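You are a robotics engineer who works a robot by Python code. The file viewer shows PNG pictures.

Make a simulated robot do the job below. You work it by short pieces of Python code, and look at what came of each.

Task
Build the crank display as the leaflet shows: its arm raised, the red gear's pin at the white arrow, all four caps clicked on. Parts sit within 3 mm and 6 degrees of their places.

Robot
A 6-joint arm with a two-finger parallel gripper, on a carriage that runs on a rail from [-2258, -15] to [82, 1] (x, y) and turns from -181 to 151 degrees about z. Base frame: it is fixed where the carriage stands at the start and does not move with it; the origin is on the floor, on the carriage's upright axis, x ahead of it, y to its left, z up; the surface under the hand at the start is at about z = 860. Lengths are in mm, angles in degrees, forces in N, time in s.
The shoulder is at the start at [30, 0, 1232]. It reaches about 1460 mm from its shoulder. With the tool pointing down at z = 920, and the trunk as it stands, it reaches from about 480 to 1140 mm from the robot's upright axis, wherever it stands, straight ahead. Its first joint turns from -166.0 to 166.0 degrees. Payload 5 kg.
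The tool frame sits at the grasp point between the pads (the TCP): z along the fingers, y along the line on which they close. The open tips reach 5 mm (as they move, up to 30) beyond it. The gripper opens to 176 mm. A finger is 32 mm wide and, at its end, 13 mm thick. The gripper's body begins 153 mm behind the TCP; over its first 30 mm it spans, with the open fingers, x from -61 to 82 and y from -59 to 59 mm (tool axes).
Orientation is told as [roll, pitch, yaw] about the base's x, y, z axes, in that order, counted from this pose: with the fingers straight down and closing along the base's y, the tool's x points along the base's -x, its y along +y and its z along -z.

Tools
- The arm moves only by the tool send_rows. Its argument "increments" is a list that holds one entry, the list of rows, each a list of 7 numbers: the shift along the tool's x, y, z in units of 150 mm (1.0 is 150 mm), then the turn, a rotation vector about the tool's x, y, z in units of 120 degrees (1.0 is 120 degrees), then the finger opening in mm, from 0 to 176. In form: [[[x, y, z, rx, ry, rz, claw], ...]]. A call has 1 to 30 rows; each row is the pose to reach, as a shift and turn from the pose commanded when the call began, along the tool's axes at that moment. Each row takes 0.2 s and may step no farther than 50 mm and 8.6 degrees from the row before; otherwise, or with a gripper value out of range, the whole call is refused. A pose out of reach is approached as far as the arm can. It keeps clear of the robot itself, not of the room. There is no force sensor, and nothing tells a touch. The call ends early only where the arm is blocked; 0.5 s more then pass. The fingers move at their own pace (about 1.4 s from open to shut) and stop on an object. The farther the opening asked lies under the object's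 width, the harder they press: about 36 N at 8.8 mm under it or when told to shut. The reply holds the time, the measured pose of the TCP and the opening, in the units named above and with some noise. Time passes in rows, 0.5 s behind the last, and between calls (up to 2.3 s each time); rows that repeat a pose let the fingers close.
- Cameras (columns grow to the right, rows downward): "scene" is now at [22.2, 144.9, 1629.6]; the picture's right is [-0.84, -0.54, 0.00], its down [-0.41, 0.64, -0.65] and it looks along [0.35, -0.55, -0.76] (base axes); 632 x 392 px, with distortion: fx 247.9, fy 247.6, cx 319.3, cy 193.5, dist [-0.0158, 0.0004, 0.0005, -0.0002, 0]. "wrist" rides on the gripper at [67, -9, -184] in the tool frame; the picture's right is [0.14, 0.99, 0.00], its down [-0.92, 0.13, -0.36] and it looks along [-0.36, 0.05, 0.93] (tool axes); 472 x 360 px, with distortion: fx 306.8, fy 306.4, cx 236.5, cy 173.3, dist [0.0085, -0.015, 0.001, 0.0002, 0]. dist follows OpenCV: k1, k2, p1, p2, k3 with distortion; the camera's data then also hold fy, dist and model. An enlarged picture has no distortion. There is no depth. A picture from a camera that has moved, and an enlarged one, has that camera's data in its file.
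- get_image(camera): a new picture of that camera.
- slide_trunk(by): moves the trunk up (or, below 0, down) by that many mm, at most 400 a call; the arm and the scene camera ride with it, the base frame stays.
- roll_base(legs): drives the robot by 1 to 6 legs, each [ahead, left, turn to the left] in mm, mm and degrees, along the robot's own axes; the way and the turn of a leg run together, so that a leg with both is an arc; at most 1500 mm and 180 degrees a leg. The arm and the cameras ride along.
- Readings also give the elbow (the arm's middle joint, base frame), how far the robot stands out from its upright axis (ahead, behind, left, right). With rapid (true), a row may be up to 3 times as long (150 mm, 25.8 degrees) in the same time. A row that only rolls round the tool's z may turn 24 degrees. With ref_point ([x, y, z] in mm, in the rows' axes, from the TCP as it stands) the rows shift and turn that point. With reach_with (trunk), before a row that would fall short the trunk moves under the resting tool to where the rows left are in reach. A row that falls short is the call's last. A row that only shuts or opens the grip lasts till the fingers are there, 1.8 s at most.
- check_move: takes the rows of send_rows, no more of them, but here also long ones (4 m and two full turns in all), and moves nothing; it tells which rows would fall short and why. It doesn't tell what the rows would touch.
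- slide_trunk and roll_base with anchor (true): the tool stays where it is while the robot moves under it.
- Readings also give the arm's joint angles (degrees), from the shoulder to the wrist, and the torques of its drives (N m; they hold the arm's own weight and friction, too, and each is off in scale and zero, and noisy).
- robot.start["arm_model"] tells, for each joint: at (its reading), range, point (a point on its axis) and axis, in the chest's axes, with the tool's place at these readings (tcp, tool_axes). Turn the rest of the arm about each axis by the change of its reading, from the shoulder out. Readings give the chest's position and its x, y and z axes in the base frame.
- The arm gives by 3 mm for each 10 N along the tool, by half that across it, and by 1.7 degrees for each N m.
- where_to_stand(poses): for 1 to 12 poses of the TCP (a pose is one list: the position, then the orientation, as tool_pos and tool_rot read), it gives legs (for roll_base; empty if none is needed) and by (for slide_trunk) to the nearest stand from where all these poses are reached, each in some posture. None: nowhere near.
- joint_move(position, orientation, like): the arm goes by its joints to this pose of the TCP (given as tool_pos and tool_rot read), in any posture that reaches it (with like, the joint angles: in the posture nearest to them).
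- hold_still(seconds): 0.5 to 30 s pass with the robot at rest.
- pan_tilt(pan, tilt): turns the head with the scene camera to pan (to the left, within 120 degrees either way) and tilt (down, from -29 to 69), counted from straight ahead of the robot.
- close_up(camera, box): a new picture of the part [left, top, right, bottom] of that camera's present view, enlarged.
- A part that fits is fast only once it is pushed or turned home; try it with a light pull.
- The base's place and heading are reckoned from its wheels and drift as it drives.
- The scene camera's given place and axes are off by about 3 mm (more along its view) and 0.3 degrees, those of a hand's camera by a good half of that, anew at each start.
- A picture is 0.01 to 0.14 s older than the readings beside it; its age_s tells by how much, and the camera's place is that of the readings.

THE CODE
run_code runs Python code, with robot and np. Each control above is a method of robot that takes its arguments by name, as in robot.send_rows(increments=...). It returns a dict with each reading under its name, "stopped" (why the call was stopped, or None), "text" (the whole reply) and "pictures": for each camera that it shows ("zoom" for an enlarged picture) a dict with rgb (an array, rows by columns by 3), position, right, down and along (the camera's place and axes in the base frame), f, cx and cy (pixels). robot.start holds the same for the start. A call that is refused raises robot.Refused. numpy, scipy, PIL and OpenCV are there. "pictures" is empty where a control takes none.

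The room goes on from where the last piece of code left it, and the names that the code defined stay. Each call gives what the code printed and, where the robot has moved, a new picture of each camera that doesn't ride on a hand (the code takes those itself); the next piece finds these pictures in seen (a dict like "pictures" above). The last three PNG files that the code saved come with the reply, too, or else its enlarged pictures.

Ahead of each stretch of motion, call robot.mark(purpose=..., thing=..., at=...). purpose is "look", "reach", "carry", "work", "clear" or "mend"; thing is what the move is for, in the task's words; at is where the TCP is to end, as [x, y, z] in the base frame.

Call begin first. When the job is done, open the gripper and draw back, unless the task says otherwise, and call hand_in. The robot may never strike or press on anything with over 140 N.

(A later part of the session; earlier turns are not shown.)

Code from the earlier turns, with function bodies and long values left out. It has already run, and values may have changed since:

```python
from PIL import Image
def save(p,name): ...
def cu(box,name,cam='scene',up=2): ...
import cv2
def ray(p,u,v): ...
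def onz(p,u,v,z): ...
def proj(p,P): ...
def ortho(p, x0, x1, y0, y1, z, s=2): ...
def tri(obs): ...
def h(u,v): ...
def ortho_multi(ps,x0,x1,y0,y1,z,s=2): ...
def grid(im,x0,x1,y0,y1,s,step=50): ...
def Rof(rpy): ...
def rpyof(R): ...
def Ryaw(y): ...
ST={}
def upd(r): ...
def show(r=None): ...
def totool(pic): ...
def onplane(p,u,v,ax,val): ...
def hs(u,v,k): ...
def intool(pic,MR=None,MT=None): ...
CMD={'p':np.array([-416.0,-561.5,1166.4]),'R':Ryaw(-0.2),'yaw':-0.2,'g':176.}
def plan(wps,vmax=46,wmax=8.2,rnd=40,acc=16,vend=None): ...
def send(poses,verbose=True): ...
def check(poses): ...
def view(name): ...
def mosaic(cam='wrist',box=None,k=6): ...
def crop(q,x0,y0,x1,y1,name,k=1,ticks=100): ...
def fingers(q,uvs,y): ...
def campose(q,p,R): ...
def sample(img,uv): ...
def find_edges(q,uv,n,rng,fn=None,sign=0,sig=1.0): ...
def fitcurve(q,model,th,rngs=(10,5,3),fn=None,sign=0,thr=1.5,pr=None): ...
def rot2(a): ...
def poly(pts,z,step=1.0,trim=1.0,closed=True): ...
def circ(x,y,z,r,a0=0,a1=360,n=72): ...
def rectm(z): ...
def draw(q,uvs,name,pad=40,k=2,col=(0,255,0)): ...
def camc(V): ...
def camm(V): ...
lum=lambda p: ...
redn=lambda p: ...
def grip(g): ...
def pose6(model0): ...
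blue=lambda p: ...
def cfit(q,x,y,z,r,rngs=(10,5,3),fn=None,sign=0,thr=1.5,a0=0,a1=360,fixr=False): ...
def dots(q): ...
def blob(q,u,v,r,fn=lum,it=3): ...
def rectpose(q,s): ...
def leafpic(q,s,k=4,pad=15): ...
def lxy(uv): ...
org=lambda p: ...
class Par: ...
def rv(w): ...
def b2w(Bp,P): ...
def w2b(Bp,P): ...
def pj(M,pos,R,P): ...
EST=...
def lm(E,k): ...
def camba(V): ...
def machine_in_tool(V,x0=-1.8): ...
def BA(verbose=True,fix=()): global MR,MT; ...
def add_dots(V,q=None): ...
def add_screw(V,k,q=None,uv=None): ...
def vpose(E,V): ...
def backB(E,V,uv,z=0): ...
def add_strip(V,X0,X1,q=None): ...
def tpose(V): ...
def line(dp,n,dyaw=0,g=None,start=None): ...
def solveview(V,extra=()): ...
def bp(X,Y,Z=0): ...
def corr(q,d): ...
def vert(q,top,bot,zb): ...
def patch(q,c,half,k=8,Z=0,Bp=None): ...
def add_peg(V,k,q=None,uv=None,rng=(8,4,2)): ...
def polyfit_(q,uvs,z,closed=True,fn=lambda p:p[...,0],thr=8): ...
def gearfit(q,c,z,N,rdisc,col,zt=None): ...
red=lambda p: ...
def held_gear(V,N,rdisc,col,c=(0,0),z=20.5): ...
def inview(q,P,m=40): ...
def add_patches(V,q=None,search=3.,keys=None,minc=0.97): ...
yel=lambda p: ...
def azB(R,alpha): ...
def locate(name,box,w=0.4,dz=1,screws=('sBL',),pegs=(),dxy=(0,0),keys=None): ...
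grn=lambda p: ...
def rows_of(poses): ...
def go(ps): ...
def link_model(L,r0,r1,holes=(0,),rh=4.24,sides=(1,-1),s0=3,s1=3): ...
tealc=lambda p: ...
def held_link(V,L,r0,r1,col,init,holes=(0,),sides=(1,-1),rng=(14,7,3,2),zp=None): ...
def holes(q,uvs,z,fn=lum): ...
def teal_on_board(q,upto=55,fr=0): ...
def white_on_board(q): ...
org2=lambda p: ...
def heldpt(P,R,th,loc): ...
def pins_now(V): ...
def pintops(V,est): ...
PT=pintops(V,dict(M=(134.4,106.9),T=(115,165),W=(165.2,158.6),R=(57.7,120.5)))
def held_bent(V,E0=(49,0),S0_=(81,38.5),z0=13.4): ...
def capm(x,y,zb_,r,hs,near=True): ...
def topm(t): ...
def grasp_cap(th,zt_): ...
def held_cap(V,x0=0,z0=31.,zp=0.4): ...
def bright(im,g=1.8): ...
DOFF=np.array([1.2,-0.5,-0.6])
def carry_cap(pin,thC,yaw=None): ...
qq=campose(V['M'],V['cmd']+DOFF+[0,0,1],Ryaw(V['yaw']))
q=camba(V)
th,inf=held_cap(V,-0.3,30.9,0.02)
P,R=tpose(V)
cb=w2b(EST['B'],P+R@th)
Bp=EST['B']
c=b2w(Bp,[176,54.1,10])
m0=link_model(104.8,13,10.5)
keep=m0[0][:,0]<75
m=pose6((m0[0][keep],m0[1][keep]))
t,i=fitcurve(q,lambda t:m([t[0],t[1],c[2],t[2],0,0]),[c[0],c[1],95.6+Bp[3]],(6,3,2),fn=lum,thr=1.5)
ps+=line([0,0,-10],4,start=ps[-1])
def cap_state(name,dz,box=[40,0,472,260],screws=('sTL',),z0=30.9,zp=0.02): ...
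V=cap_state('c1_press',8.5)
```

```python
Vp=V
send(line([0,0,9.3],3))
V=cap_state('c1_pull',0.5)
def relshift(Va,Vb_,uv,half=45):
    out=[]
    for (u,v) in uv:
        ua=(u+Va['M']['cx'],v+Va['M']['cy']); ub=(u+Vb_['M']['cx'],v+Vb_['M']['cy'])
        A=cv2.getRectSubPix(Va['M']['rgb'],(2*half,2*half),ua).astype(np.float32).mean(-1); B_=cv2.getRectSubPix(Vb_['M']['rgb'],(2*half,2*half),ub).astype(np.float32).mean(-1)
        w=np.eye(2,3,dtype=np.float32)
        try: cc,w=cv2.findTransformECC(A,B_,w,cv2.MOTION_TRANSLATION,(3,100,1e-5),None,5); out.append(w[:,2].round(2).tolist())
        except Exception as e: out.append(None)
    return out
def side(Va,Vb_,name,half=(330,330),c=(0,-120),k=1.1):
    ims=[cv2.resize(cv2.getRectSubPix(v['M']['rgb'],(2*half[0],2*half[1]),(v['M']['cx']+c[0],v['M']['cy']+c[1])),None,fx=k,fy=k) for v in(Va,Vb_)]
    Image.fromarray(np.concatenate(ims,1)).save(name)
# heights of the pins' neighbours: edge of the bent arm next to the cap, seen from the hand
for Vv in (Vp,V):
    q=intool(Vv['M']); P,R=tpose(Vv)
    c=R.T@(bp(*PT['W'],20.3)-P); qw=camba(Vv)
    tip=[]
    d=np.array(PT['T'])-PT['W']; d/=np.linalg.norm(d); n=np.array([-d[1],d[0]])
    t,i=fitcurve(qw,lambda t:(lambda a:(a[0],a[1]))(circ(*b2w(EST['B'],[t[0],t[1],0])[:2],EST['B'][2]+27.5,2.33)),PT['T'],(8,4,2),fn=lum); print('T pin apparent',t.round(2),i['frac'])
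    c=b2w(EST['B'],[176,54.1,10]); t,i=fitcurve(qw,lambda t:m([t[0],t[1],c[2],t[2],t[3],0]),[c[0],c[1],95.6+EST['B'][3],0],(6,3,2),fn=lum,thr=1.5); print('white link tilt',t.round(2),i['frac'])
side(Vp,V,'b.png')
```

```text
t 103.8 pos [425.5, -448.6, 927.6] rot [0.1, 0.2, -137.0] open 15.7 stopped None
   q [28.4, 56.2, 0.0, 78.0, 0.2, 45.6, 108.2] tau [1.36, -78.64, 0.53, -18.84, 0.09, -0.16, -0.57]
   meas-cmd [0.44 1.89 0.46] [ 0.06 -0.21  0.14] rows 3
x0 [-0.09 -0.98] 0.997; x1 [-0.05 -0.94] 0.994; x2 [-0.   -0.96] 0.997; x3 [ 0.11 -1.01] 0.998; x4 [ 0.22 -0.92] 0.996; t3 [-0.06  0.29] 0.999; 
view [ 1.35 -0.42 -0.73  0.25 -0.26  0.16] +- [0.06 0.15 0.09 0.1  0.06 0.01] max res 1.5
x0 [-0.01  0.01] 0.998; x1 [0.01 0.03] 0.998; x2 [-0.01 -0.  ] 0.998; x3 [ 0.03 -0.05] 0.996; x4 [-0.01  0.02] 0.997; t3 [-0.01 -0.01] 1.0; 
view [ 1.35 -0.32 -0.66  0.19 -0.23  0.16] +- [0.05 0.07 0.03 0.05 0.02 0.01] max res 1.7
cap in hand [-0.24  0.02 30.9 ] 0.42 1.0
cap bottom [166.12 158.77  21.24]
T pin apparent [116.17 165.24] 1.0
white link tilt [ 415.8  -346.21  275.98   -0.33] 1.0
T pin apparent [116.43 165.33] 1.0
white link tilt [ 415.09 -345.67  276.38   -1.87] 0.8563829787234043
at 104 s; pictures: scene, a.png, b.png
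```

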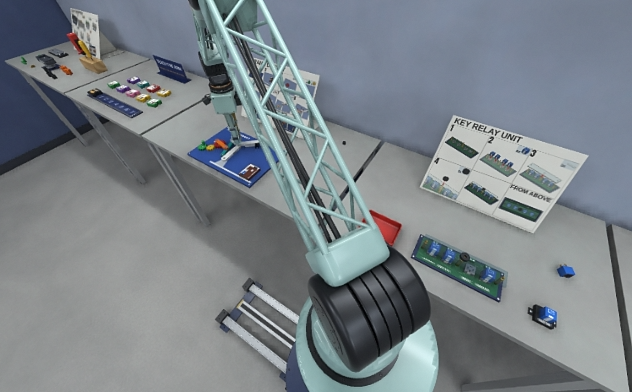

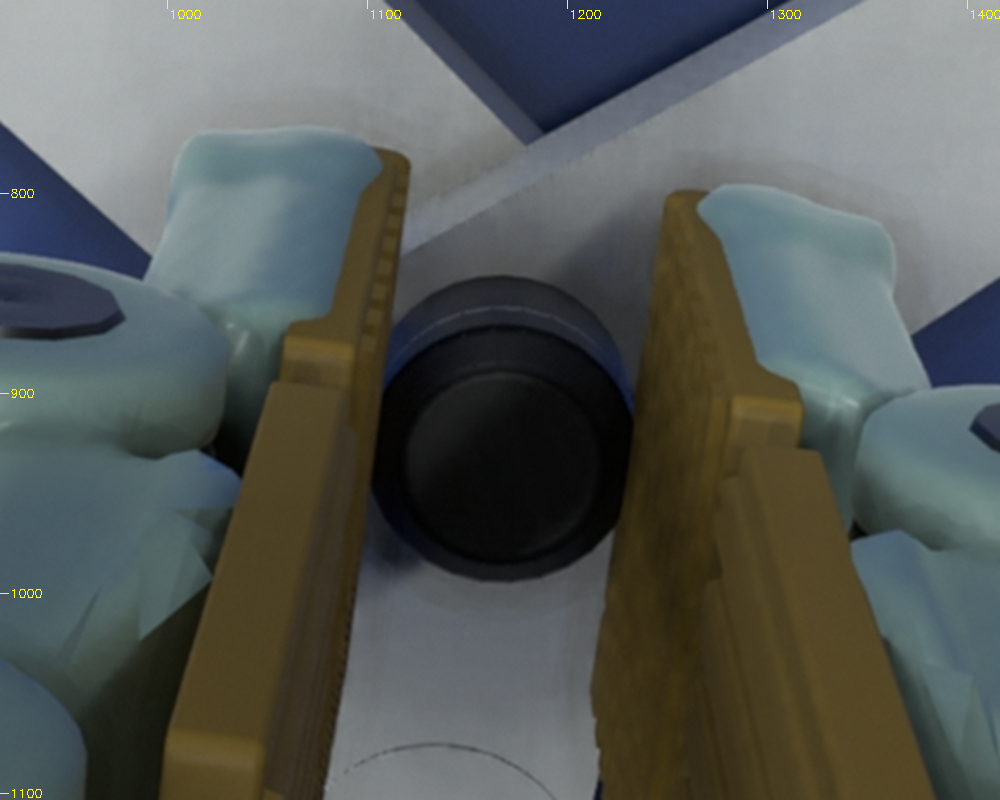

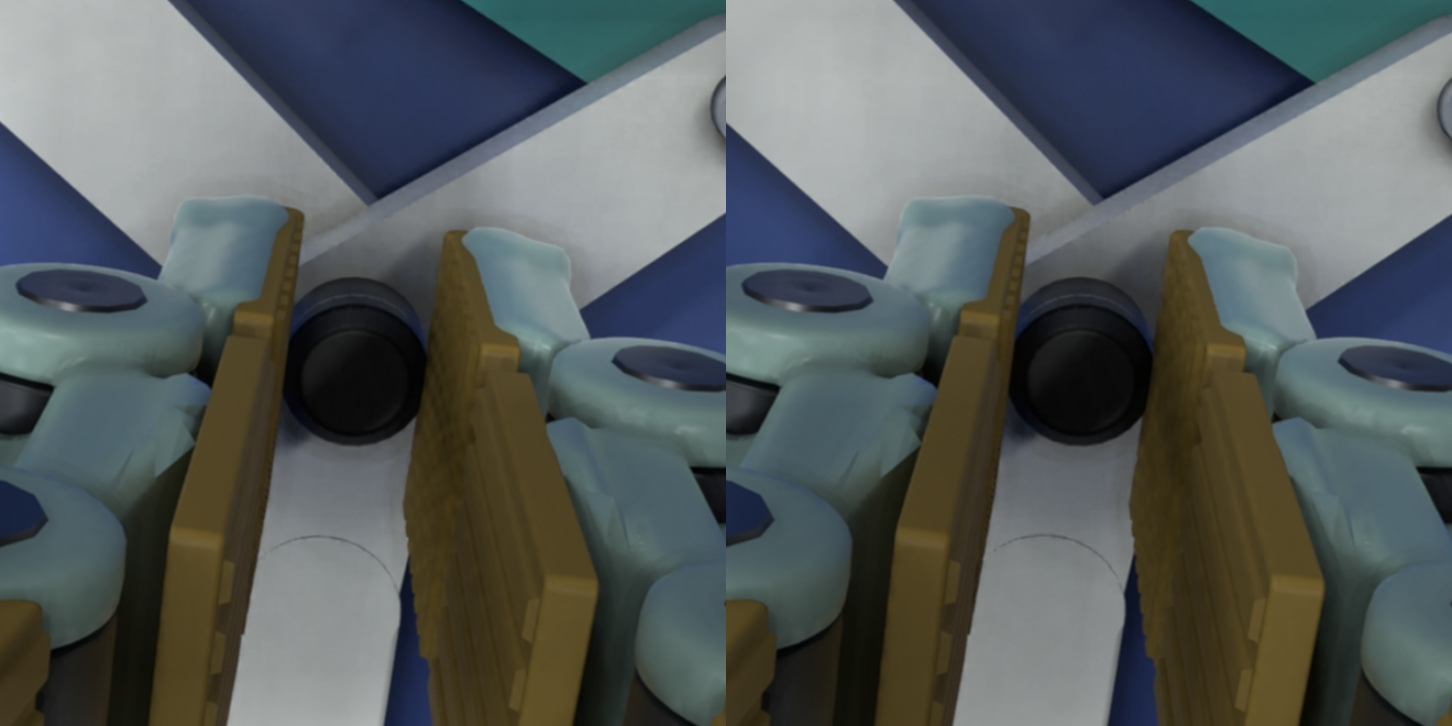

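```python
ims=[]
for Vv in (Vp,V):
    qw=camba(Vv); ims.append(patch(qw,(170,62),28,k=12,Z=10))
Image.fromarray(np.concatenate(ims,1)).save('a.png')
for Vv in (Vp,V):
    qw=camba(Vv); c=bp(176,54.1,10); t,i=cfit(qw,c[0],c[1],c[2],4.24,(8,4,2),fn=lum); t2,i2=cfit(qw,c[0],c[1],c[2]-0.6,2.3,(5,2),fn=lum)
    t3,i3=cfit(qw,t[0],t[1],c[2],13,(8,4,2),fn=lum,a0=10,a1=180)
    print('hole',w2b(EST['B'],np.r_[t[:2],0])[:2].round(2),t[2].round(3),'peg',w2b(EST['B'],np.r_[t2[:2],0])[:2].round(2),'end',w2b(EST['B'],np.r_[t3[:2],0])[:2].round(2),t3[2].round(3),'cam',w2b(EST['B'],qw['position']).round(1))
```

```text
hole [175.91  54.02] 4.265 peg [175.97  53.79] end [175.89  54.  ] 12.995 cam [125.3 108.2 235.9]
hole [176.59  53.58] 4.308 peg [175.83  54.03] end [176.6   53.55] 13.115 cam [124.5 108.5 236.5]
at 104 s; pictures: a.png
```

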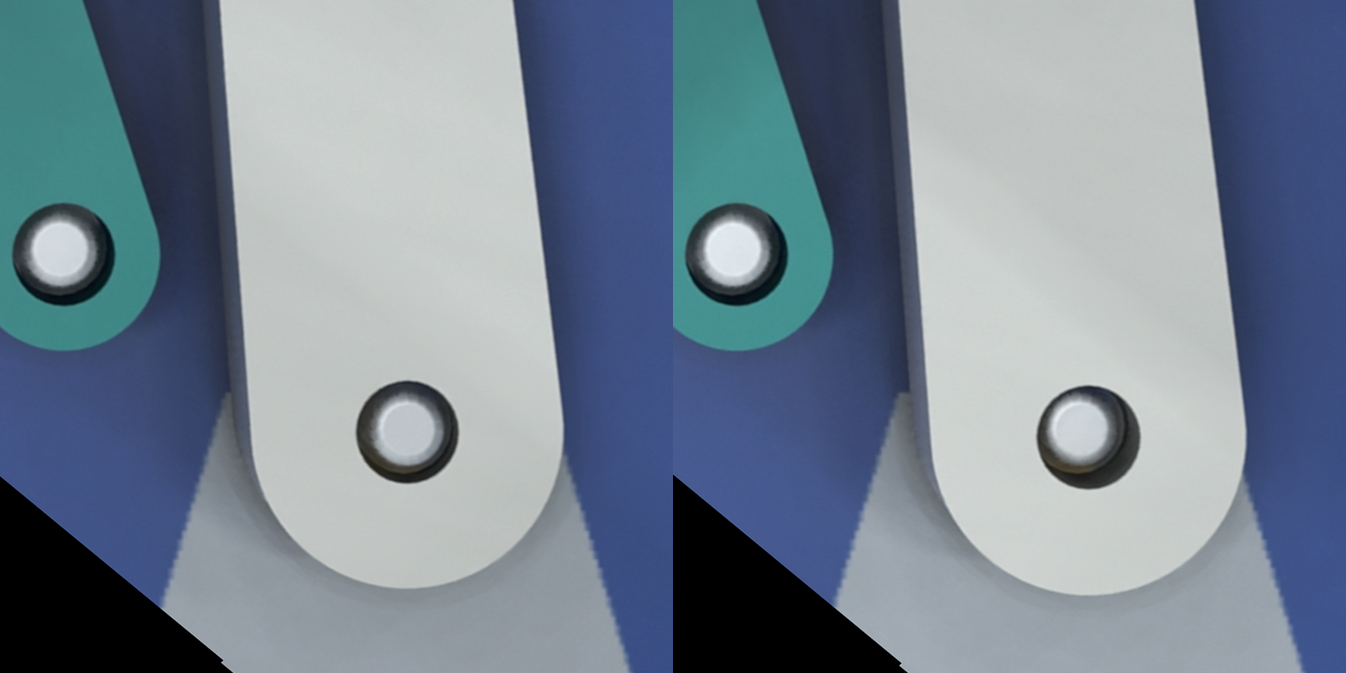

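```python
def release_and_go(capxy,down=1.2,yaw=None):
    P0=CMD['p'].copy(); y0=CMD['yaw']; yaw=y0 if yaw is None else yaw
    robot.mark(purpose='clear',thing='cap',at=[float(P0[0]),float(P0[1]),955])
    send([(P0-[0,0,down],y0,4),(P0-[0,0,down],y0,28)])
    robot.mark(purpose='reach',thing='cap',at=[capxy[0],capxy[1],893])
    ps=plan([([P0[0],P0[1],968],y0,28),([capxy[0],capxy[1],948],yaw,30),([capxy[0],capxy[1],916],yaw,30)],rnd=18); go(ps)
def find_cap(name):
    V=view(name); V['M']=mosaic(box=[180,90,295,190]); q=intool(V['M']); zt_=53.4
    g=cv2.GaussianBlur(V['M']['rgb'].astype(np.float32).max(-1),(0,0),25); c0=proj(q,[0,0,zt_-8]); yy,xx=np.mgrid[:g.shape[0],:g.shape[1]]
    g[(xx-c0[0])**2+(yy-c0[1])**2>110**2]=999; v,u=np.unravel_index(g.argmin(),g.shape); c=onplane(q,u,v,2,zt_-9)
    th,inf=fitcurve(q,lambda t:capm(t[0],t[1],zt_,t[2],t[3]),[c[0],c[1],8,10.6],(16,8,4,2),fn=lum,thr=3,pr=lambda x:[(x[2]-8)/0.1,(x[3]-10.6)/0.5]); print('cap',th.round(2),inf['rms'],inf['frac'])
    Image.fromarray(bright(draw(V['M'],[inf['uv']],None,pad=170,k=1.6),1.5)).save('a.png'); return th,zt_
release_and_go((47.5,-557.5))
th,zt_=find_cap('c2_lo')
z=cu([190,125,290,190],'b.png')
```

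```text
t 104.7 pos [424.9, -449.1, 925.9] rot [0.2, 0.2, -137.0] open 27.5 stopped None
   q [28.4, 56.2, 0.0, 78.1, 0.2, 45.4, 108.2] tau [-0.28, -77.94, -0.76, -18.34, 0.2, -0.01, -0.58]
   meas-cmd [-0.16  1.39 -0.04] [-0.01 -0.28  0.14] rows 2
t 107.9 pos [47.8, -555.9, 913.9] rot [0.1, 0.2, -137.4] open 29.7 stopped None
   q [51.2, 44.3, 0.0, 113.0, 0.5, 22.6, 85.4] tau [-0.17, -62.54, 0.38, -14.8, 0.1, -0.21, -0.72]
   meas-cmd [ 0.3  1.6 -2.1] [ 0.06 -0.21 -0.26] rows 13
cap [-2.97  0.27  8.02 10.65] 0.12584712360868547 0.9888888888888889
at 108 s; pictures: scene, a.png, b.png
```

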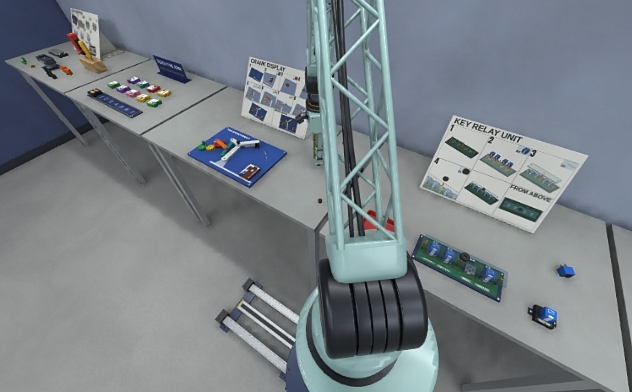

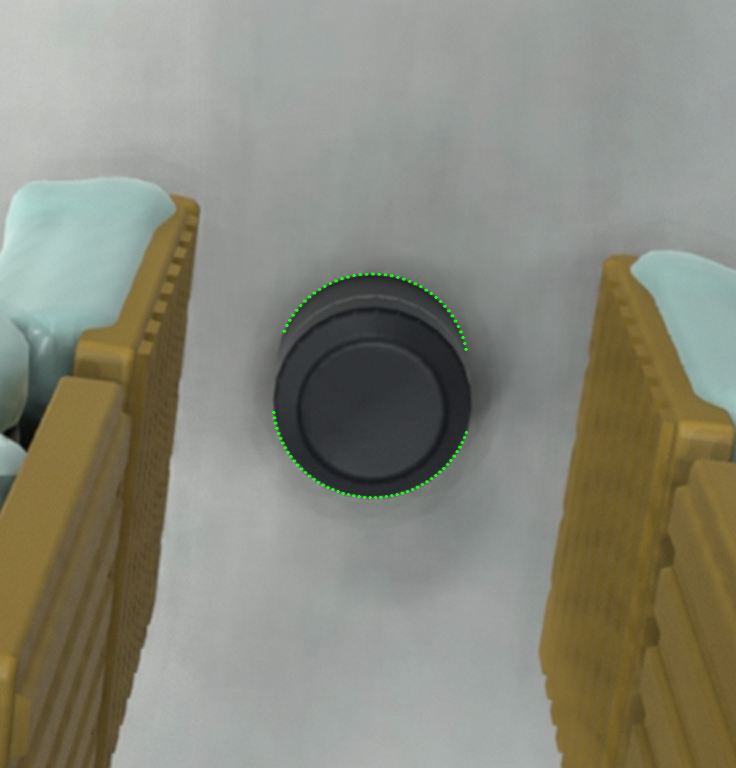

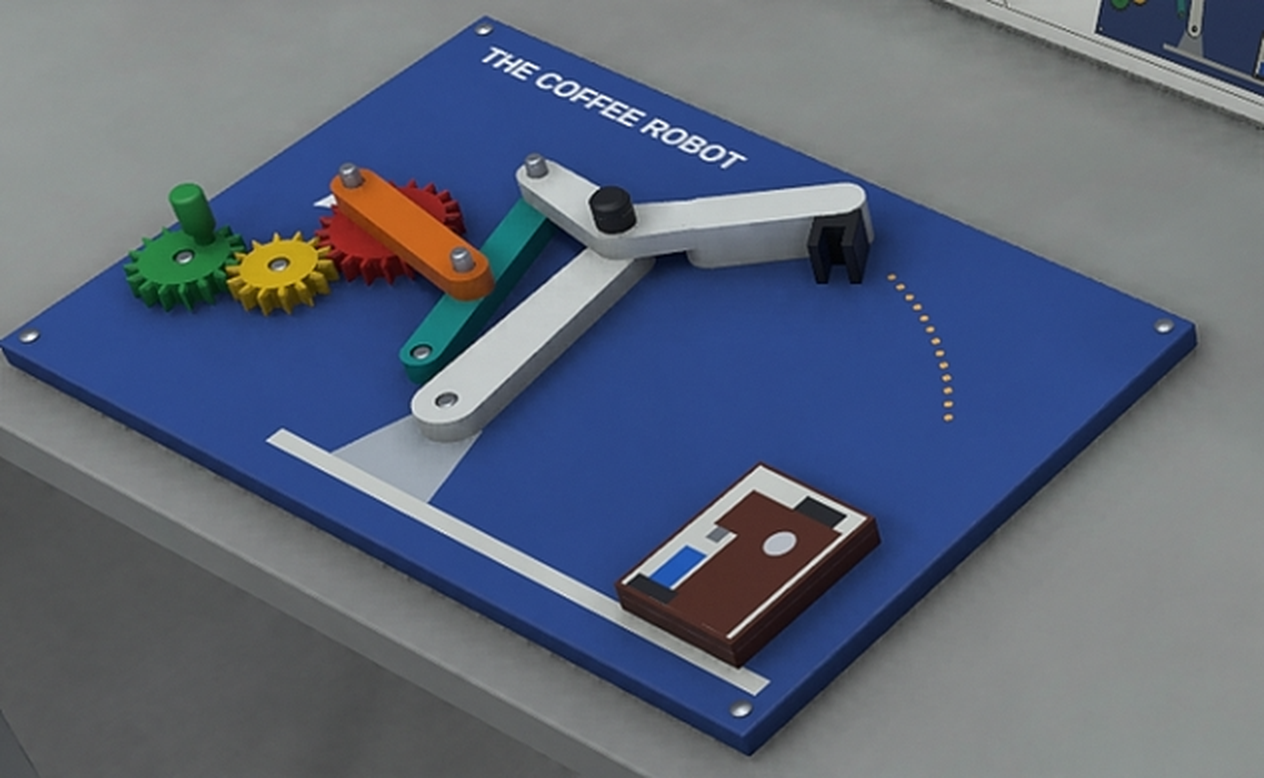

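```python
th[0]+=0.25
grasp_cap(th,52.7)
V=view('c2_grip'); V['M']=mosaic(box=[197,124,275,183]); thC,inf=held_cap(V,0,31.0,0.02)
Image.fromarray(bright(draw(V['M'],[inf['uv']],None,pad=80,k=2))).save('b.png')
assert 14<ST['o']<17.5 and inf['frac']>0.7
PT['T']=np.array([116.3,165.25]); DOFF=np.array([1.6,-0.3,0.2])
carry_cap(PT['T'],thC)
V=cap_state('c2_pre',0.5,box=[0,0,472,290],z0=31.0); crop(V['M'],0,0,3000,3000,'a.png',0.5)
```

```text
t 109.3 pos [45.1, -559.9, 895.1] rot [0.0, 0.2, -137.4] open 16.0 stopped None
   q [51.4, 46.1, 0.0, 112.8, 0.5, 21.2, 85.2] tau [0.4, -64.26, -0.03, -11.96, -0.09, 0.04, -0.61]
   meas-cmd [-0.59 -0.35  0.8 ] [ 0.14 -0.15 -0.26] rows 5
cap in hand [ 0.52  0.09 31.  ] 0.61 0.98
t 112.7 pos [474.4, -455.4, 937.3] rot [0.1, 0.2, -137.4] open 16.0 stopped None
   q [27.3, 59.3, 0.0, 68.6, 0.2, 52.0, 109.6] tau [1.68, -81.18, -0.72, -22.32, 0.16, -0.14, -0.44]
   meas-cmd [0.2  1.58 1.66] [ 0.06 -0.21 -0.26] rows 15
x0 [0.35 0.31] 0.996; x1 [0.31 0.22] 0.996; x2 [0.22 0.11] 0.998; x3 [0.19 0.  ] 0.997; a1 [ 0.65 -0.01] 0.999; a2 [ 0.74 -0.12] 0.999; t0 [ 0.46 -0.91] 0.999; t3 [ 0.28 -1.08] 0.999; 
view [ 1.74 -0.16  1.24  0.21 -0.13 -0.17] +- [0.09 0.07 0.06 0.05 0.07 0.01] max res 1.0
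x0 [0.   0.03] 0.998; x1 [0.01 0.02] 0.998; x2 [-0.02 -0.02] 0.999; x3 [ 0.01 -0.04] 0.998; a1 [-0.01  0.02] 0.999; a2 [ 0.01 -0.02] 0.999; t0 [-0.01  0.03] 0.999; t3 [ 0.   -0.02] 1.0; 
sTL [ 593.08 -532.88    4.09] 0.6 1.0
view [ 1.66 -0.18  1.21  0.24 -0.2  -0.18] +- [0.03 0.04 0.04 0.03 0.01 0.01] max res 1.2
cap in hand [ 0.49  0.05 31.  ] 0.51 1.0
cap bottom [116.19 165.    31.51]
at 113 s; pictures: scene, b.png, a.png
```

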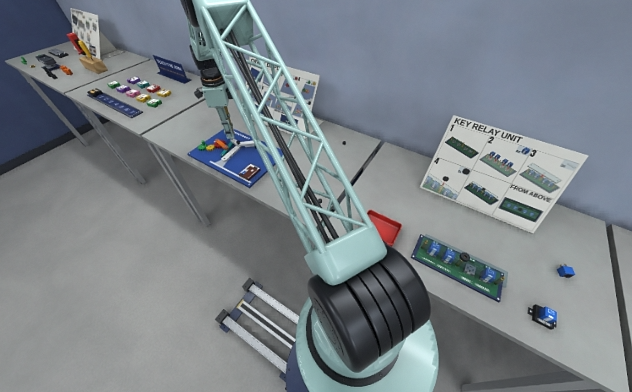

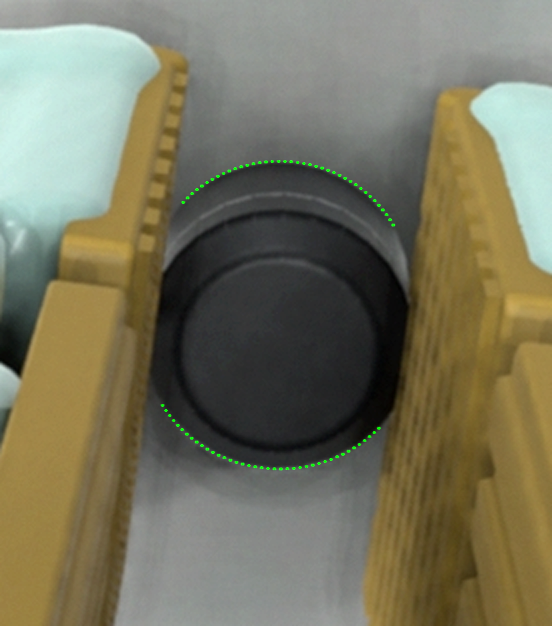

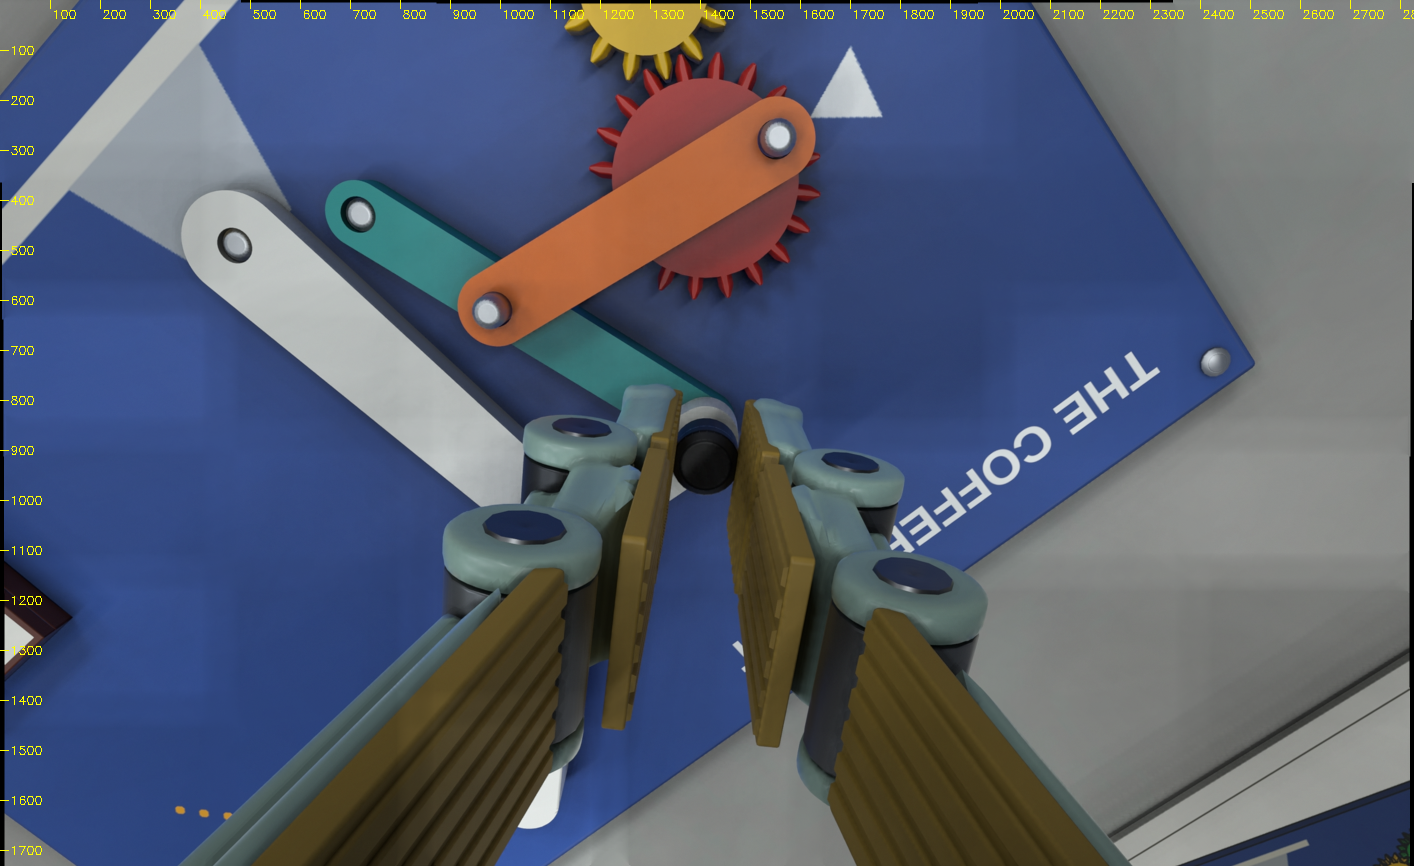

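```python
q=camba(V); Bp=EST['B']
def teal_fit(q,segs):
    c=b2w(Bp,[147,69,10])
    a,b=circ(0,0,0,4.24); P=[a];T=[b]
    for (s0,s1) in segs:
        for s in(1,-1):
            a,b=poly([[s0,8*s],[s1,8*s]],0,25,closed=False); P.append(a);T.append(b)
    m=pose6((np.concatenate(P),np.concatenate(T)))
    t,i=fitcurve(q,lambda t:m([t[0],t[1],c[2],t[2],0,0]),[c[0],c[1],107.7+Bp[3]],(5,3,2),fn=tealc,thr=1.5)
    f=lambda s:w2b(Bp,np.r_[t[:2]+rot2(t[2])@[s,0],0])[:2]
    print('teal',f(0).round(2),(t[2]-Bp[3]).round(2),'M',f(40.05).round(2),'T',f(101.3).round(2),round(i['frac'],2)); return f(40.05),f(101.3)
M_,T_=teal_fit(q,[(0,25),(58,85)])
pp=pintops(V,dict(M=(134.9,106.9),R=(58,120.8))); PT.update(pp)
c=bp(176,54.1,10); t,i=cfit(q,c[0],c[1],c[2],4.24,(8,4,2),fn=lum); t3,i3=cfit(q,t[0],t[1],c[2],13,(8,4,2),fn=lum,a0=90,a1=190); print('white hole',w2b(Bp,np.r_[t[:2],0])[:2].round(2),t[2].round(3),t3[2].round(2))
hole,disc,phw,uvs=gearfit(q,lm(EST,'pR'),Bp[2]+10,20,22.77,red,Bp[2]+8.5)
d=PT['R']-[76.3,117.55]; print('pin direction',np.degrees(np.arctan2(d[1],d[0])))
```

```text
teal [147.21  68.82] 107.67 M [135.05 106.98] T [116.45 165.34] 0.96
M [134.92 106.58] 2.7 0.83; R [ 58.04 121.16] 2.32 1.0; 
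white hole [176.2   54.09] 4.259 13.02
numpy/_core/fromnumeric.py:3860: RuntimeWarning: Mean of empty slice.
  return _methods._mean(a, axis=axis, dtype=dtype,
numpy/_core/_methods.py:144: RuntimeWarning: invalid value encountered in scalar divide
  ret = ret.dtype.type(ret / rcount)
hole [ 515.64 -408.52    4.3 ] nan 0.0
disc [ 515.48 -409.31   22.75] 0.27 0.62
tooth phase [8.51 8.53] pitch 18.0
pin direction 168.82510977998732
at 113 s; pictures: none, as the robot has not moved
```

```python
def seat_cap(dB,hnow,name,z0,box=[0,0,472,290],screws=('sTL',)):
    robot.mark(purpose='work',thing='cap',at=[float(CMD['p'][0]),float(CMD['p'][1]),float(CMD['p'][2]-hnow+20.5)])
    d=rot2(EST['B'][3])@np.array(dB); off0=ST['p'][2]-CMD['p'][2]
    ps=line([d[0],d[1],-2.5],1); ps+=line([0,0,-(hnow-20.5-2.5)],3,start=ps[-1]); send(ps)
    lag=ST['p'][2]-CMD['p'][2]-1.3
    print('short by',round(lag,1))
    if lag>4.2: print('did not enter'); return None
    send(line([0,0,-7],3))
    return cap_state(name,8.0,box=box,screws=screws,z0=z0)
Vp=seat_cap([0.25,0.3],31.51,'c2_press',31.0)
```

```text
t 113.8 pos [474.4, -456.9, 927.5] rot [0.0, 0.2, -137.4] open 16.0 stopped None
   q [27.4, 59.9, 0.0, 68.5, 0.2, 51.5, 109.5] tau [0.72, -79.72, -1.72, -20.3, -0.05, -0.14, -0.34]
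   meas-cmd [0.45 0.38 2.87] [ 0.14 -0.15 -0.26] rows 4
short by 1.6
t 114.5 pos [473.7, -457.8, 926.5] rot [0.0, 0.2, -137.4] open 16.0 stopped None
   q [27.4, 60.1, 0.0, 68.5, 0.3, 51.4, 109.5] tau [1.36, -67.39, 0.2, -17.52, 0.14, -0.77, -0.3]
   meas-cmd [-0.25 -0.52  8.87] [ 0.14 -0.15 -0.26] rows 3
x0 [0.07 0.46] 0.995; x1 [0.05 0.37] 0.997; x2 [0.02 0.26] 0.997; x3 [0.04 0.15] 0.996; a1 [0.41 0.36] 0.999; a2 [0.48 0.3 ] 0.999; t0 [ 0.43 -0.3 ] 0.999; t3 [ 0.35 -0.49] 0.999; 
view [ 1.62 -0.55  8.2   0.22 -0.11 -0.17] +- [0.07 0.05 0.05 0.05 0.07 0.01] max res 1.4
x0 [0.   0.03] 0.998; x1 [0.   0.02] 0.998; x2 [-0.01 -0.02] 0.998; x3 [ 0.01 -0.04] 0.997; a1 [-0.    0.02] 0.999; a2 [ 0.01 -0.01] 0.999; t0 [-0.01  0.04] 0.999; t3 [ 0.01 -0.03] 0.999; 
sTL [ 593.06 -532.86    4.11] 0.69 1.0
view [ 1.56 -0.57  8.17  0.25 -0.18 -0.18] +- [0.02 0.04 0.03 0.02 0.01 0.01] max res 1.4
cap in hand [ 0.49  0.04 31.  ] 0.52 1.0
cap bottom [116.55 165.67  20.47]
at 115 s; pictures: scene, a.png
```

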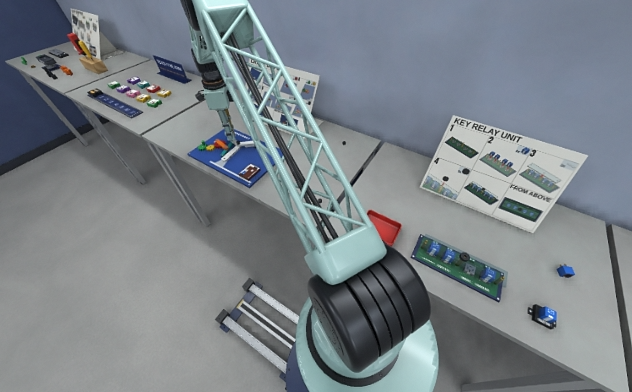

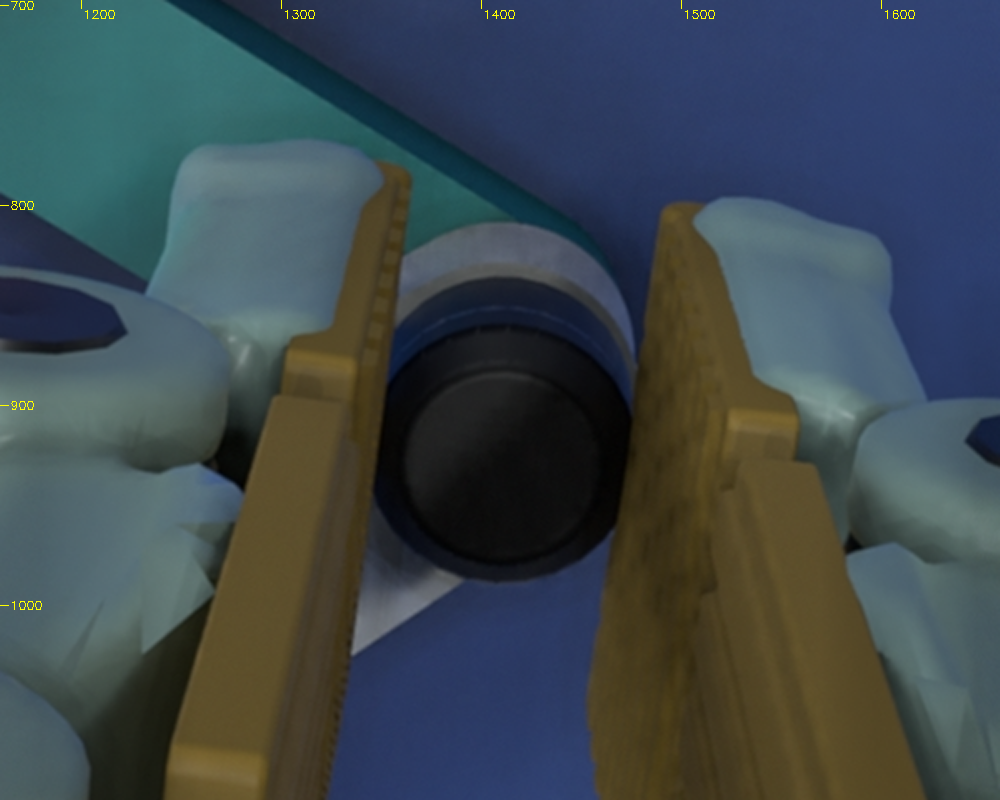

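```python
send(line([0,0,9.3],3))
V=cap_state('c2_pull',0,box=[0,0,472,290],z0=31.0)
def hole_cmp(Vs,xy,Z,col,half=16):
    ims=[]
    for Vv in Vs:
        qw=camba(Vv); c=bp(xy[0],xy[1],Z); t,i=cfit(qw,c[0],c[1],c[2],4.24,(8,4,2),fn=col)
        cam=w2b(EST['B'],qw['position']); hb=w2b(EST['B'],np.r_[t[:2],0])[:2]
        print('hole',hb.round(2),t[2].round(3),'cam',cam.round(1)); ims.append(patch(qw,xy,half,k=14,Z=Z))
    Image.fromarray(np.concatenate(ims,1)).save('a.png')
hole_cmp((Vp,V),(147,69),10,tealc)
```

```text
t 115.7 pos [474.0, -455.2, 927.9] rot [0.1, 0.1, -137.4] open 16.0 stopped None
   q [27.4, 59.8, 0.0, 68.7, 0.1, 51.4, 109.6] tau [1.0, -80.26, 0.11, -19.47, 0.02, -0.1, -0.44]
   meas-cmd [0.05 2.08 0.97] [-0.01 -0.14 -0.26] rows 3
x0 [-0.2   0.44] 0.995; x1 [-0.22  0.37] 0.998; x2 [-0.26  0.25] 0.998; x3 [-0.26  0.14] 0.998; a1 [0.14 0.28] 0.999; a2 [0.22 0.21] 0.998; t0 [ 0.23 -0.41] 0.999; t3 [ 0.12 -0.63] 0.999; 
view [ 1.39 -0.37  0.34  0.14 -0.06 -0.19] +- [0.07 0.06 0.06 0.05 0.07 0.01] max res 1.2
x0 [-0.    0.03] 0.998; x1 [0.   0.02] 0.998; x2 [-0.01 -0.02] 0.998; x3 [ 0.01 -0.04] 0.997; a1 [-0.    0.02] 0.999; a2 [ 0.01 -0.02] 0.999; t0 [-0.    0.04] 0.999; t3 [ 0.   -0.03] 0.999; 
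sTL [ 593.07 -532.86    4.11] 0.65 1.0
view [ 1.31 -0.39  0.3   0.17 -0.13 -0.2 ] +- [0.03 0.04 0.03 0.02 0.01 0.01] max res 1.4
cap in hand [ 0.49  0.05 31.  ] 0.49 1.0
cap bottom [116.81 165.53  21.89]
hole [147.16  68.94] 4.256 cam [ 75.  116.4 235.8]
hole [147.5   68.64] 4.273 cam [ 75.1 116.  237.2]
at 116 s; pictures: scene, a.png
```

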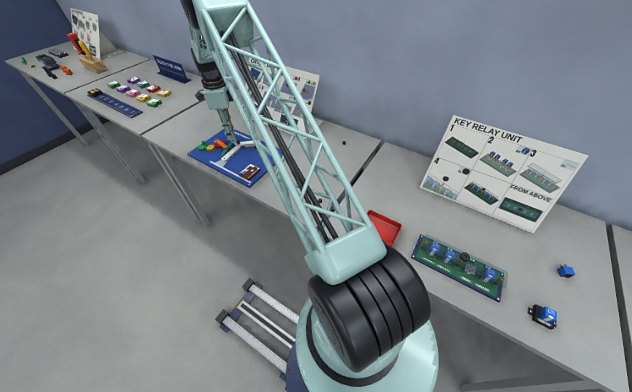

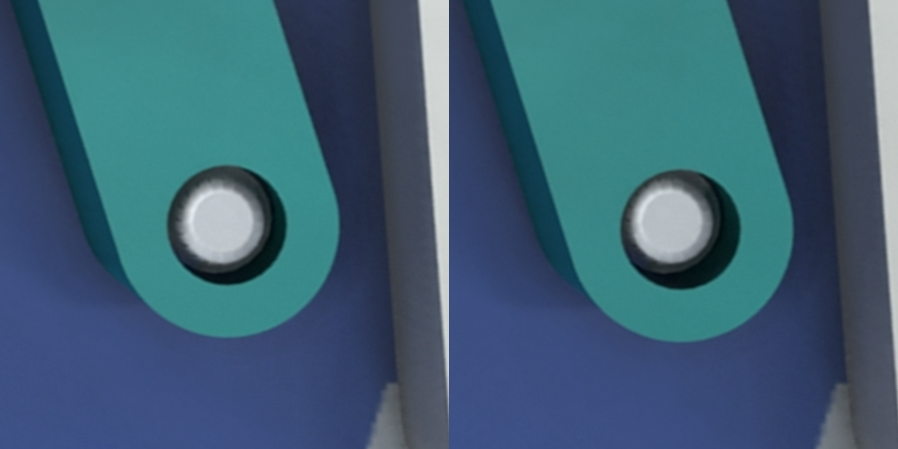

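```python
release_and_go((22.0,-749.5),down=1.7)
th,zt_=find_cap('c3_lo')
z=cu([190,125,290,190],'b.png')
```

```text
t 116.6 pos [474.1, -455.7, 926.1] rot [0.1, 0.1, -137.4] open 28.4 stopped None
   q [27.3, 59.9, 0.0, 68.9, 0.2, 51.2, 109.6] tau [0.4, -80.68, 0.74, -21.05, 0.14, -0.15, -0.56]
   meas-cmd [0.15 1.58 0.87] [-0.01 -0.14 -0.26] rows 2
t 120.3 pos [24.1, -749.4, 916.4] rot [0.1, 0.0, -137.1] open 29.6 stopped None
   q [60.6, 51.7, 0.0, 91.4, 0.1, 36.9, 76.2] tau [0.31, -75.31, -0.07, -17.9, 0.07, 0.07, -0.62]
   meas-cmd [2.1 0.1 0.4] [-0.07 -0.07  0.04] rows 16
cap [-2.84  1.23  7.98 10.5 ] 0.15003841046681615 0.9888888888888889
at 120 s; pictures: scene, a.png, b.png
```

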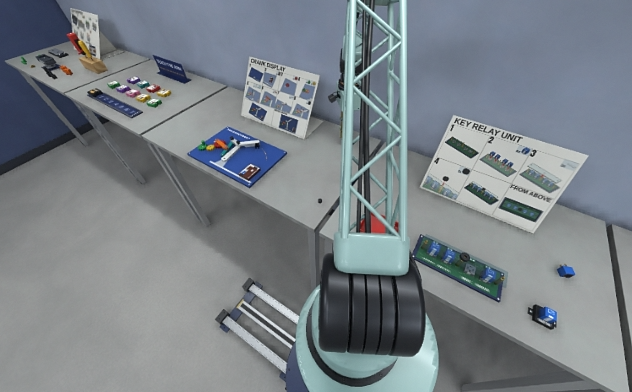

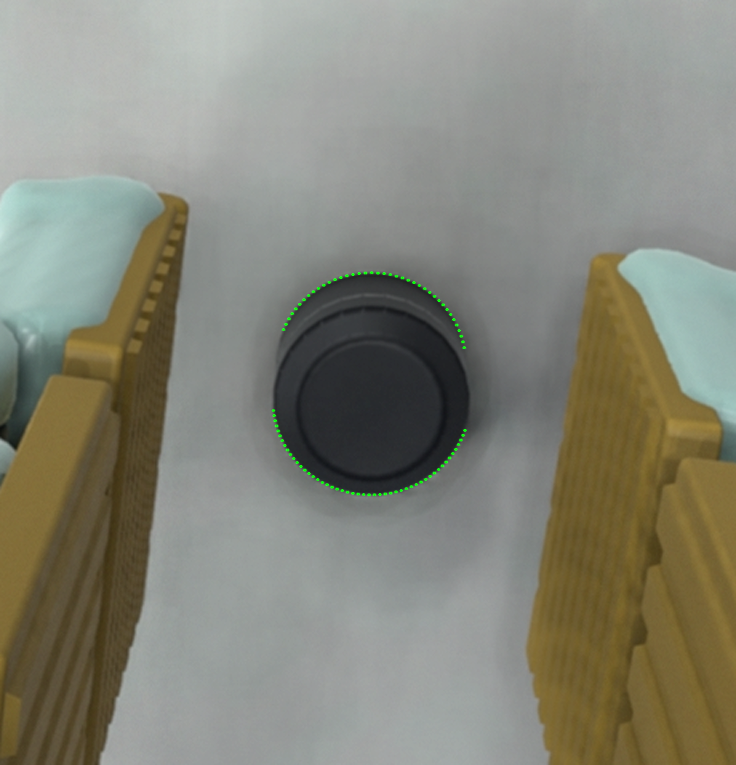

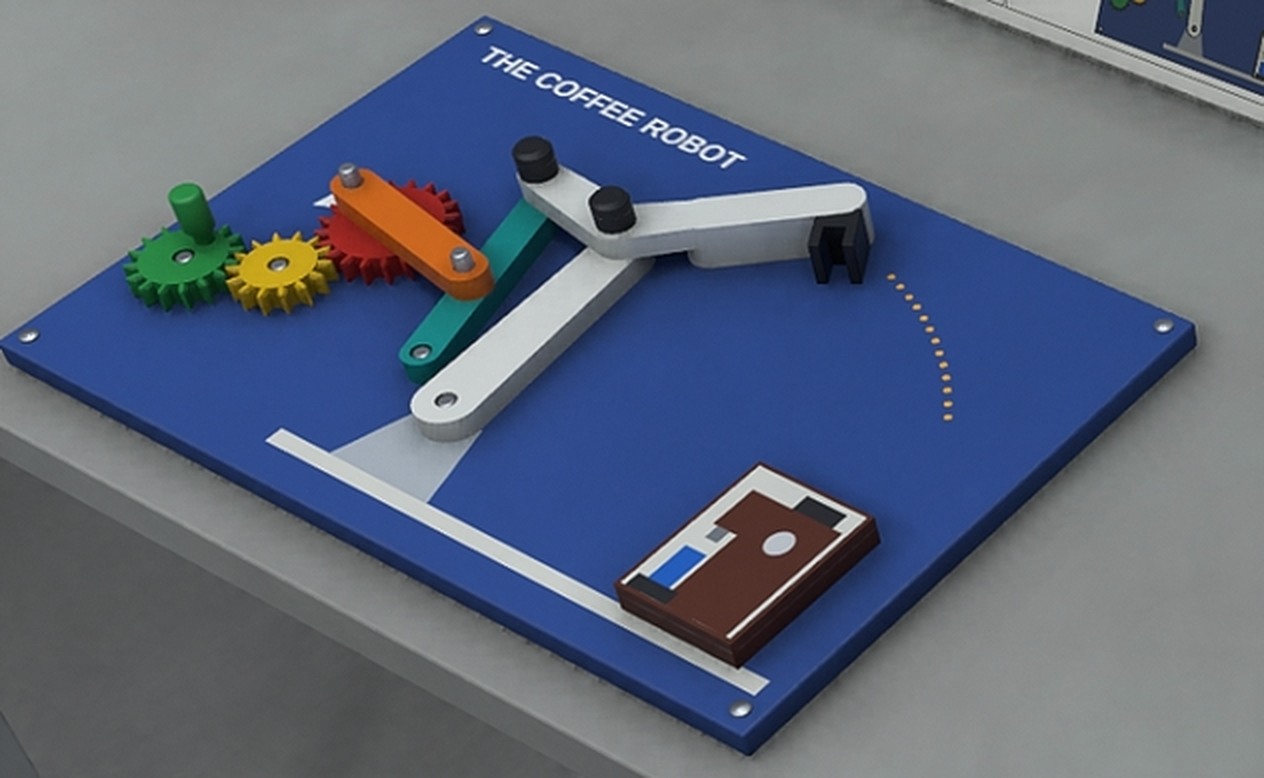

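```python
grasp_cap(th,53.4)
V=view('c3_grip'); V['M']=mosaic(box=[197,124,275,183]); thC,inf=held_cap(V,0,31.0,0.02)
Image.fromarray(bright(draw(V['M'],[inf['uv']],None,pad=80,k=2))).save('b.png')
assert 14<ST['o']<17.5 and inf['frac']>0.7
PT['M']=np.array([135.1,107.0]); DOFF=np.array([1.6,-0.3,1.0])
carry_cap(PT['M'],thC)
V=cap_state('c3_pre',0.8,box=[0,0,472,290],z0=31.0); crop(V['M'],0,0,3000,3000,'a.png',0.5)
```

```text
t 122.0 pos [21.9, -752.5, 894.4] rot [0.1, -0.1, -137.1] open 16.0 stopped None
   q [60.7, 53.2, 0.0, 91.3, 0.0, 35.5, 76.2] tau [0.87, -73.71, -1.43, -15.37, -0.08, -0.17, -0.45]
   meas-cmd [ 1.14 -0.17  0.8 ] [-0.14  0.01  0.04] rows 5
cap in hand [-0.64  0.05 31.  ] 0.77 0.91
t 125.7 pos [456.4, -397.9, 935.5] rot [0.1, -0.1, -137.1] open 16.0 stopped None
   q [24.7, 56.0, 0.0, 77.0, 0.0, 46.9, 112.2] tau [0.28, -78.01, -1.04, -19.54, -0.01, 0.08, -0.52]
   meas-cmd [0.56 0.21 0.66] [-0.14  0.01  0.04] rows 17
x0 [-0.71 -0.07] 0.997; x1 [-0.64 -0.08] 0.997; x2 [-0.58 -0.13] 0.998; x3 [-0.48 -0.15] 0.999; x4 [-0.41 -0.13] 0.998; a1 [-0.6   0.36] 0.999; a2 [-0.57  0.37] 0.999; t0 [-0.3   0.59] 0.999; t3 [-0.23  0.47] 0.999; stL [-0.43  0.61] 0.997; 
view [ 1.07 -0.95  0.22  0.14 -0.01 -0.02] +- [0.07 0.05 0.06 0.03 0.05 0.01] max res 1.4
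x0 [0.01 0.02] 0.999; x1 [0.02 0.02] 0.999; x2 [-0.   -0.03] 0.998; x3 [ 0.03 -0.03] 0.999; x4 [-0.02  0.  ] 0.998; a1 [-0.02  0.03] 0.999; a2 [-0.   -0.01] 0.999; t0 [0.01 0.04] 0.999; t3 [ 0.   -0.07] 0.999; stL [-0.08  0.05] 0.996; 
sTL [ 593.04 -532.86    4.19] 0.73 0.8472222222222222
view [ 1.04 -0.94  0.21  0.14 -0.03 -0.01] +- [0.07 0.04 0.06 0.03 0.05 0.01] max res 1.5
cap in hand [-0.68  0.04 31.  ] 0.78 0.99
cap bottom [135.68 107.58  29.71]
at 126 s; pictures: scene, b.png, a.png
```

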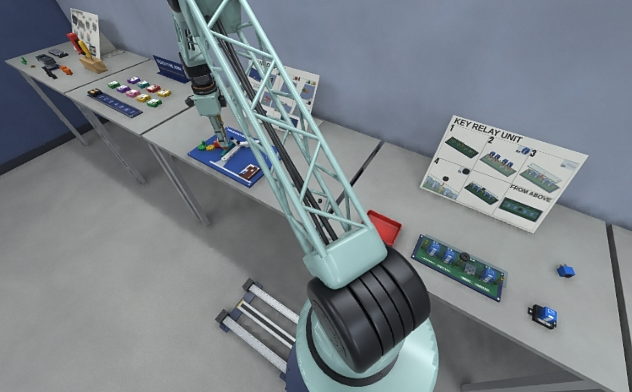

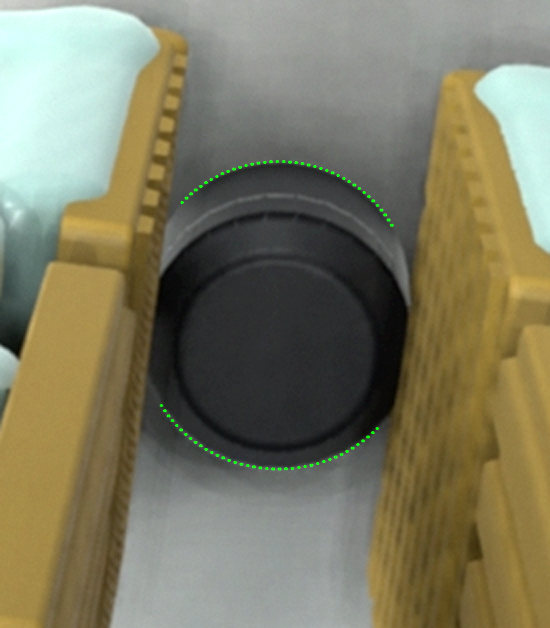

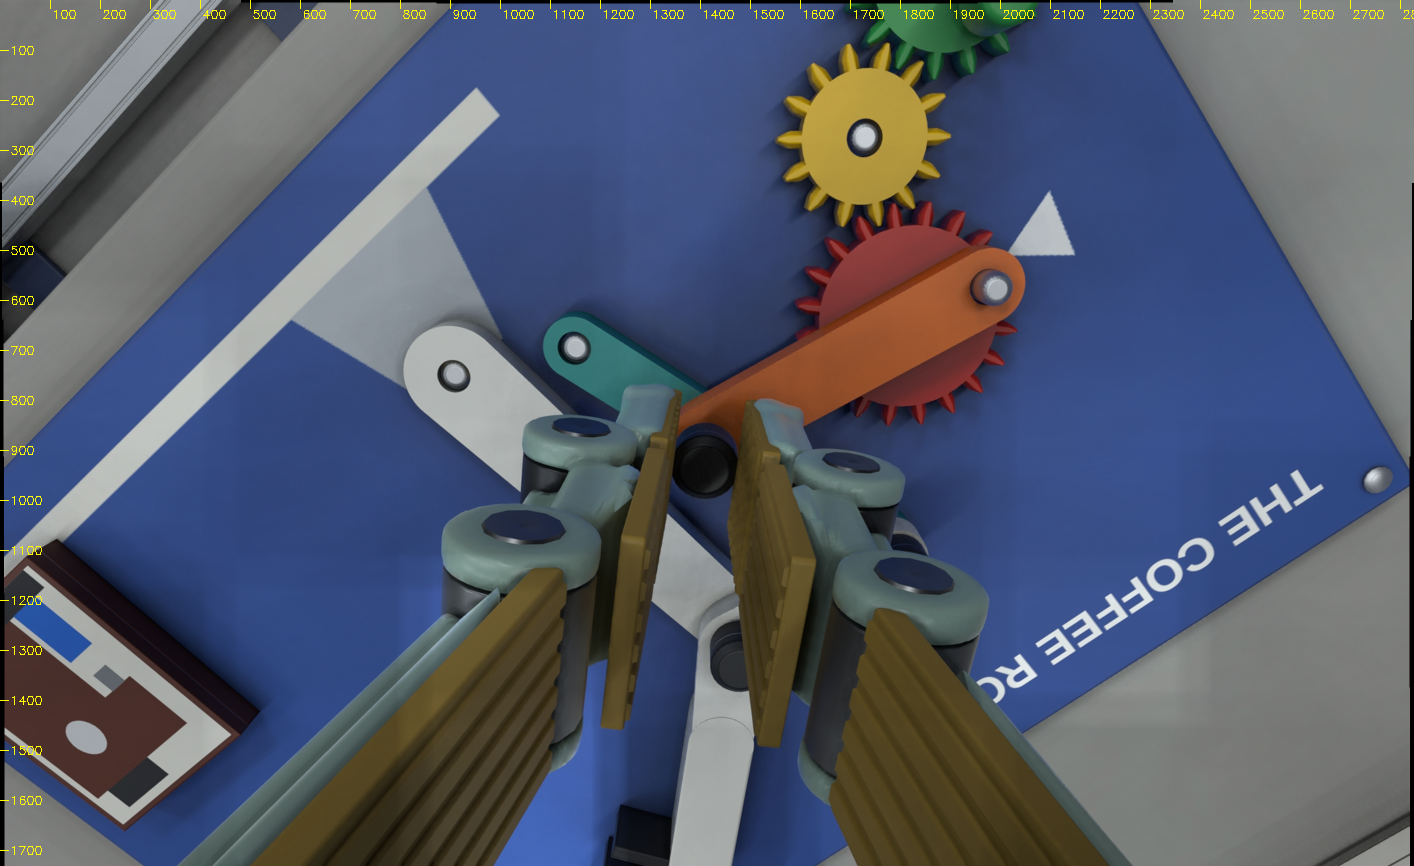

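```python
q=camba(V); Bp=EST['B']
M_,T_=teal_fit(q,[(0,15)])
def orange_fit(q,s0,s1,endR=True,endM=False):
    c=b2w(Bp,[58,121,20.1]); P=[];T=[]
    if endR: a,b=circ(0,0,0,9,95,265,40); P.append(a);T.append(b)
    if endM: a,b=circ(78.1,0,0,9,-85,85,40); P.append(a);T.append(b)
    for s in(1,-1):
        a,b=poly([[s0,9*s],[s1,9*s]],0,40,closed=False); P.append(a);T.append(b)
    m=pose6((np.concatenate(P),np.concatenate(T)))
    t,i=fitcurve(q,lambda t:m([t[0],t[1],c[2],t[2],0,0]),[c[0],c[1],-10.3+Bp[3]],(5,3,2),fn=lambda p:p[...,0]+p[...,1]-p[...,2],thr=1.5)
    f=lambda s:w2b(Bp,np.r_[t[:2]+rot2(t[2])@[s,0],0])[:2]
    print('orange',f(0).round(2),f(78.1).round(2),round(i['frac'],2)); return f(0),f(78.1),i
a,b,i=orange_fit(q,0,48); draw(q,[i['uv']],'a.png',pad=40,k=2)
PT.update(pintops(V,dict(R=(58,121))))
```

```text
teal [147.22  68.87] 106.99 M [135.51 107.18] T [117.61 165.75] 1.0
orange [ 58.38 121.16] [135.23 107.25] 1.0
R [ 58.13 120.97] 2.36 1.0;
at 126 s; pictures: a.png
```

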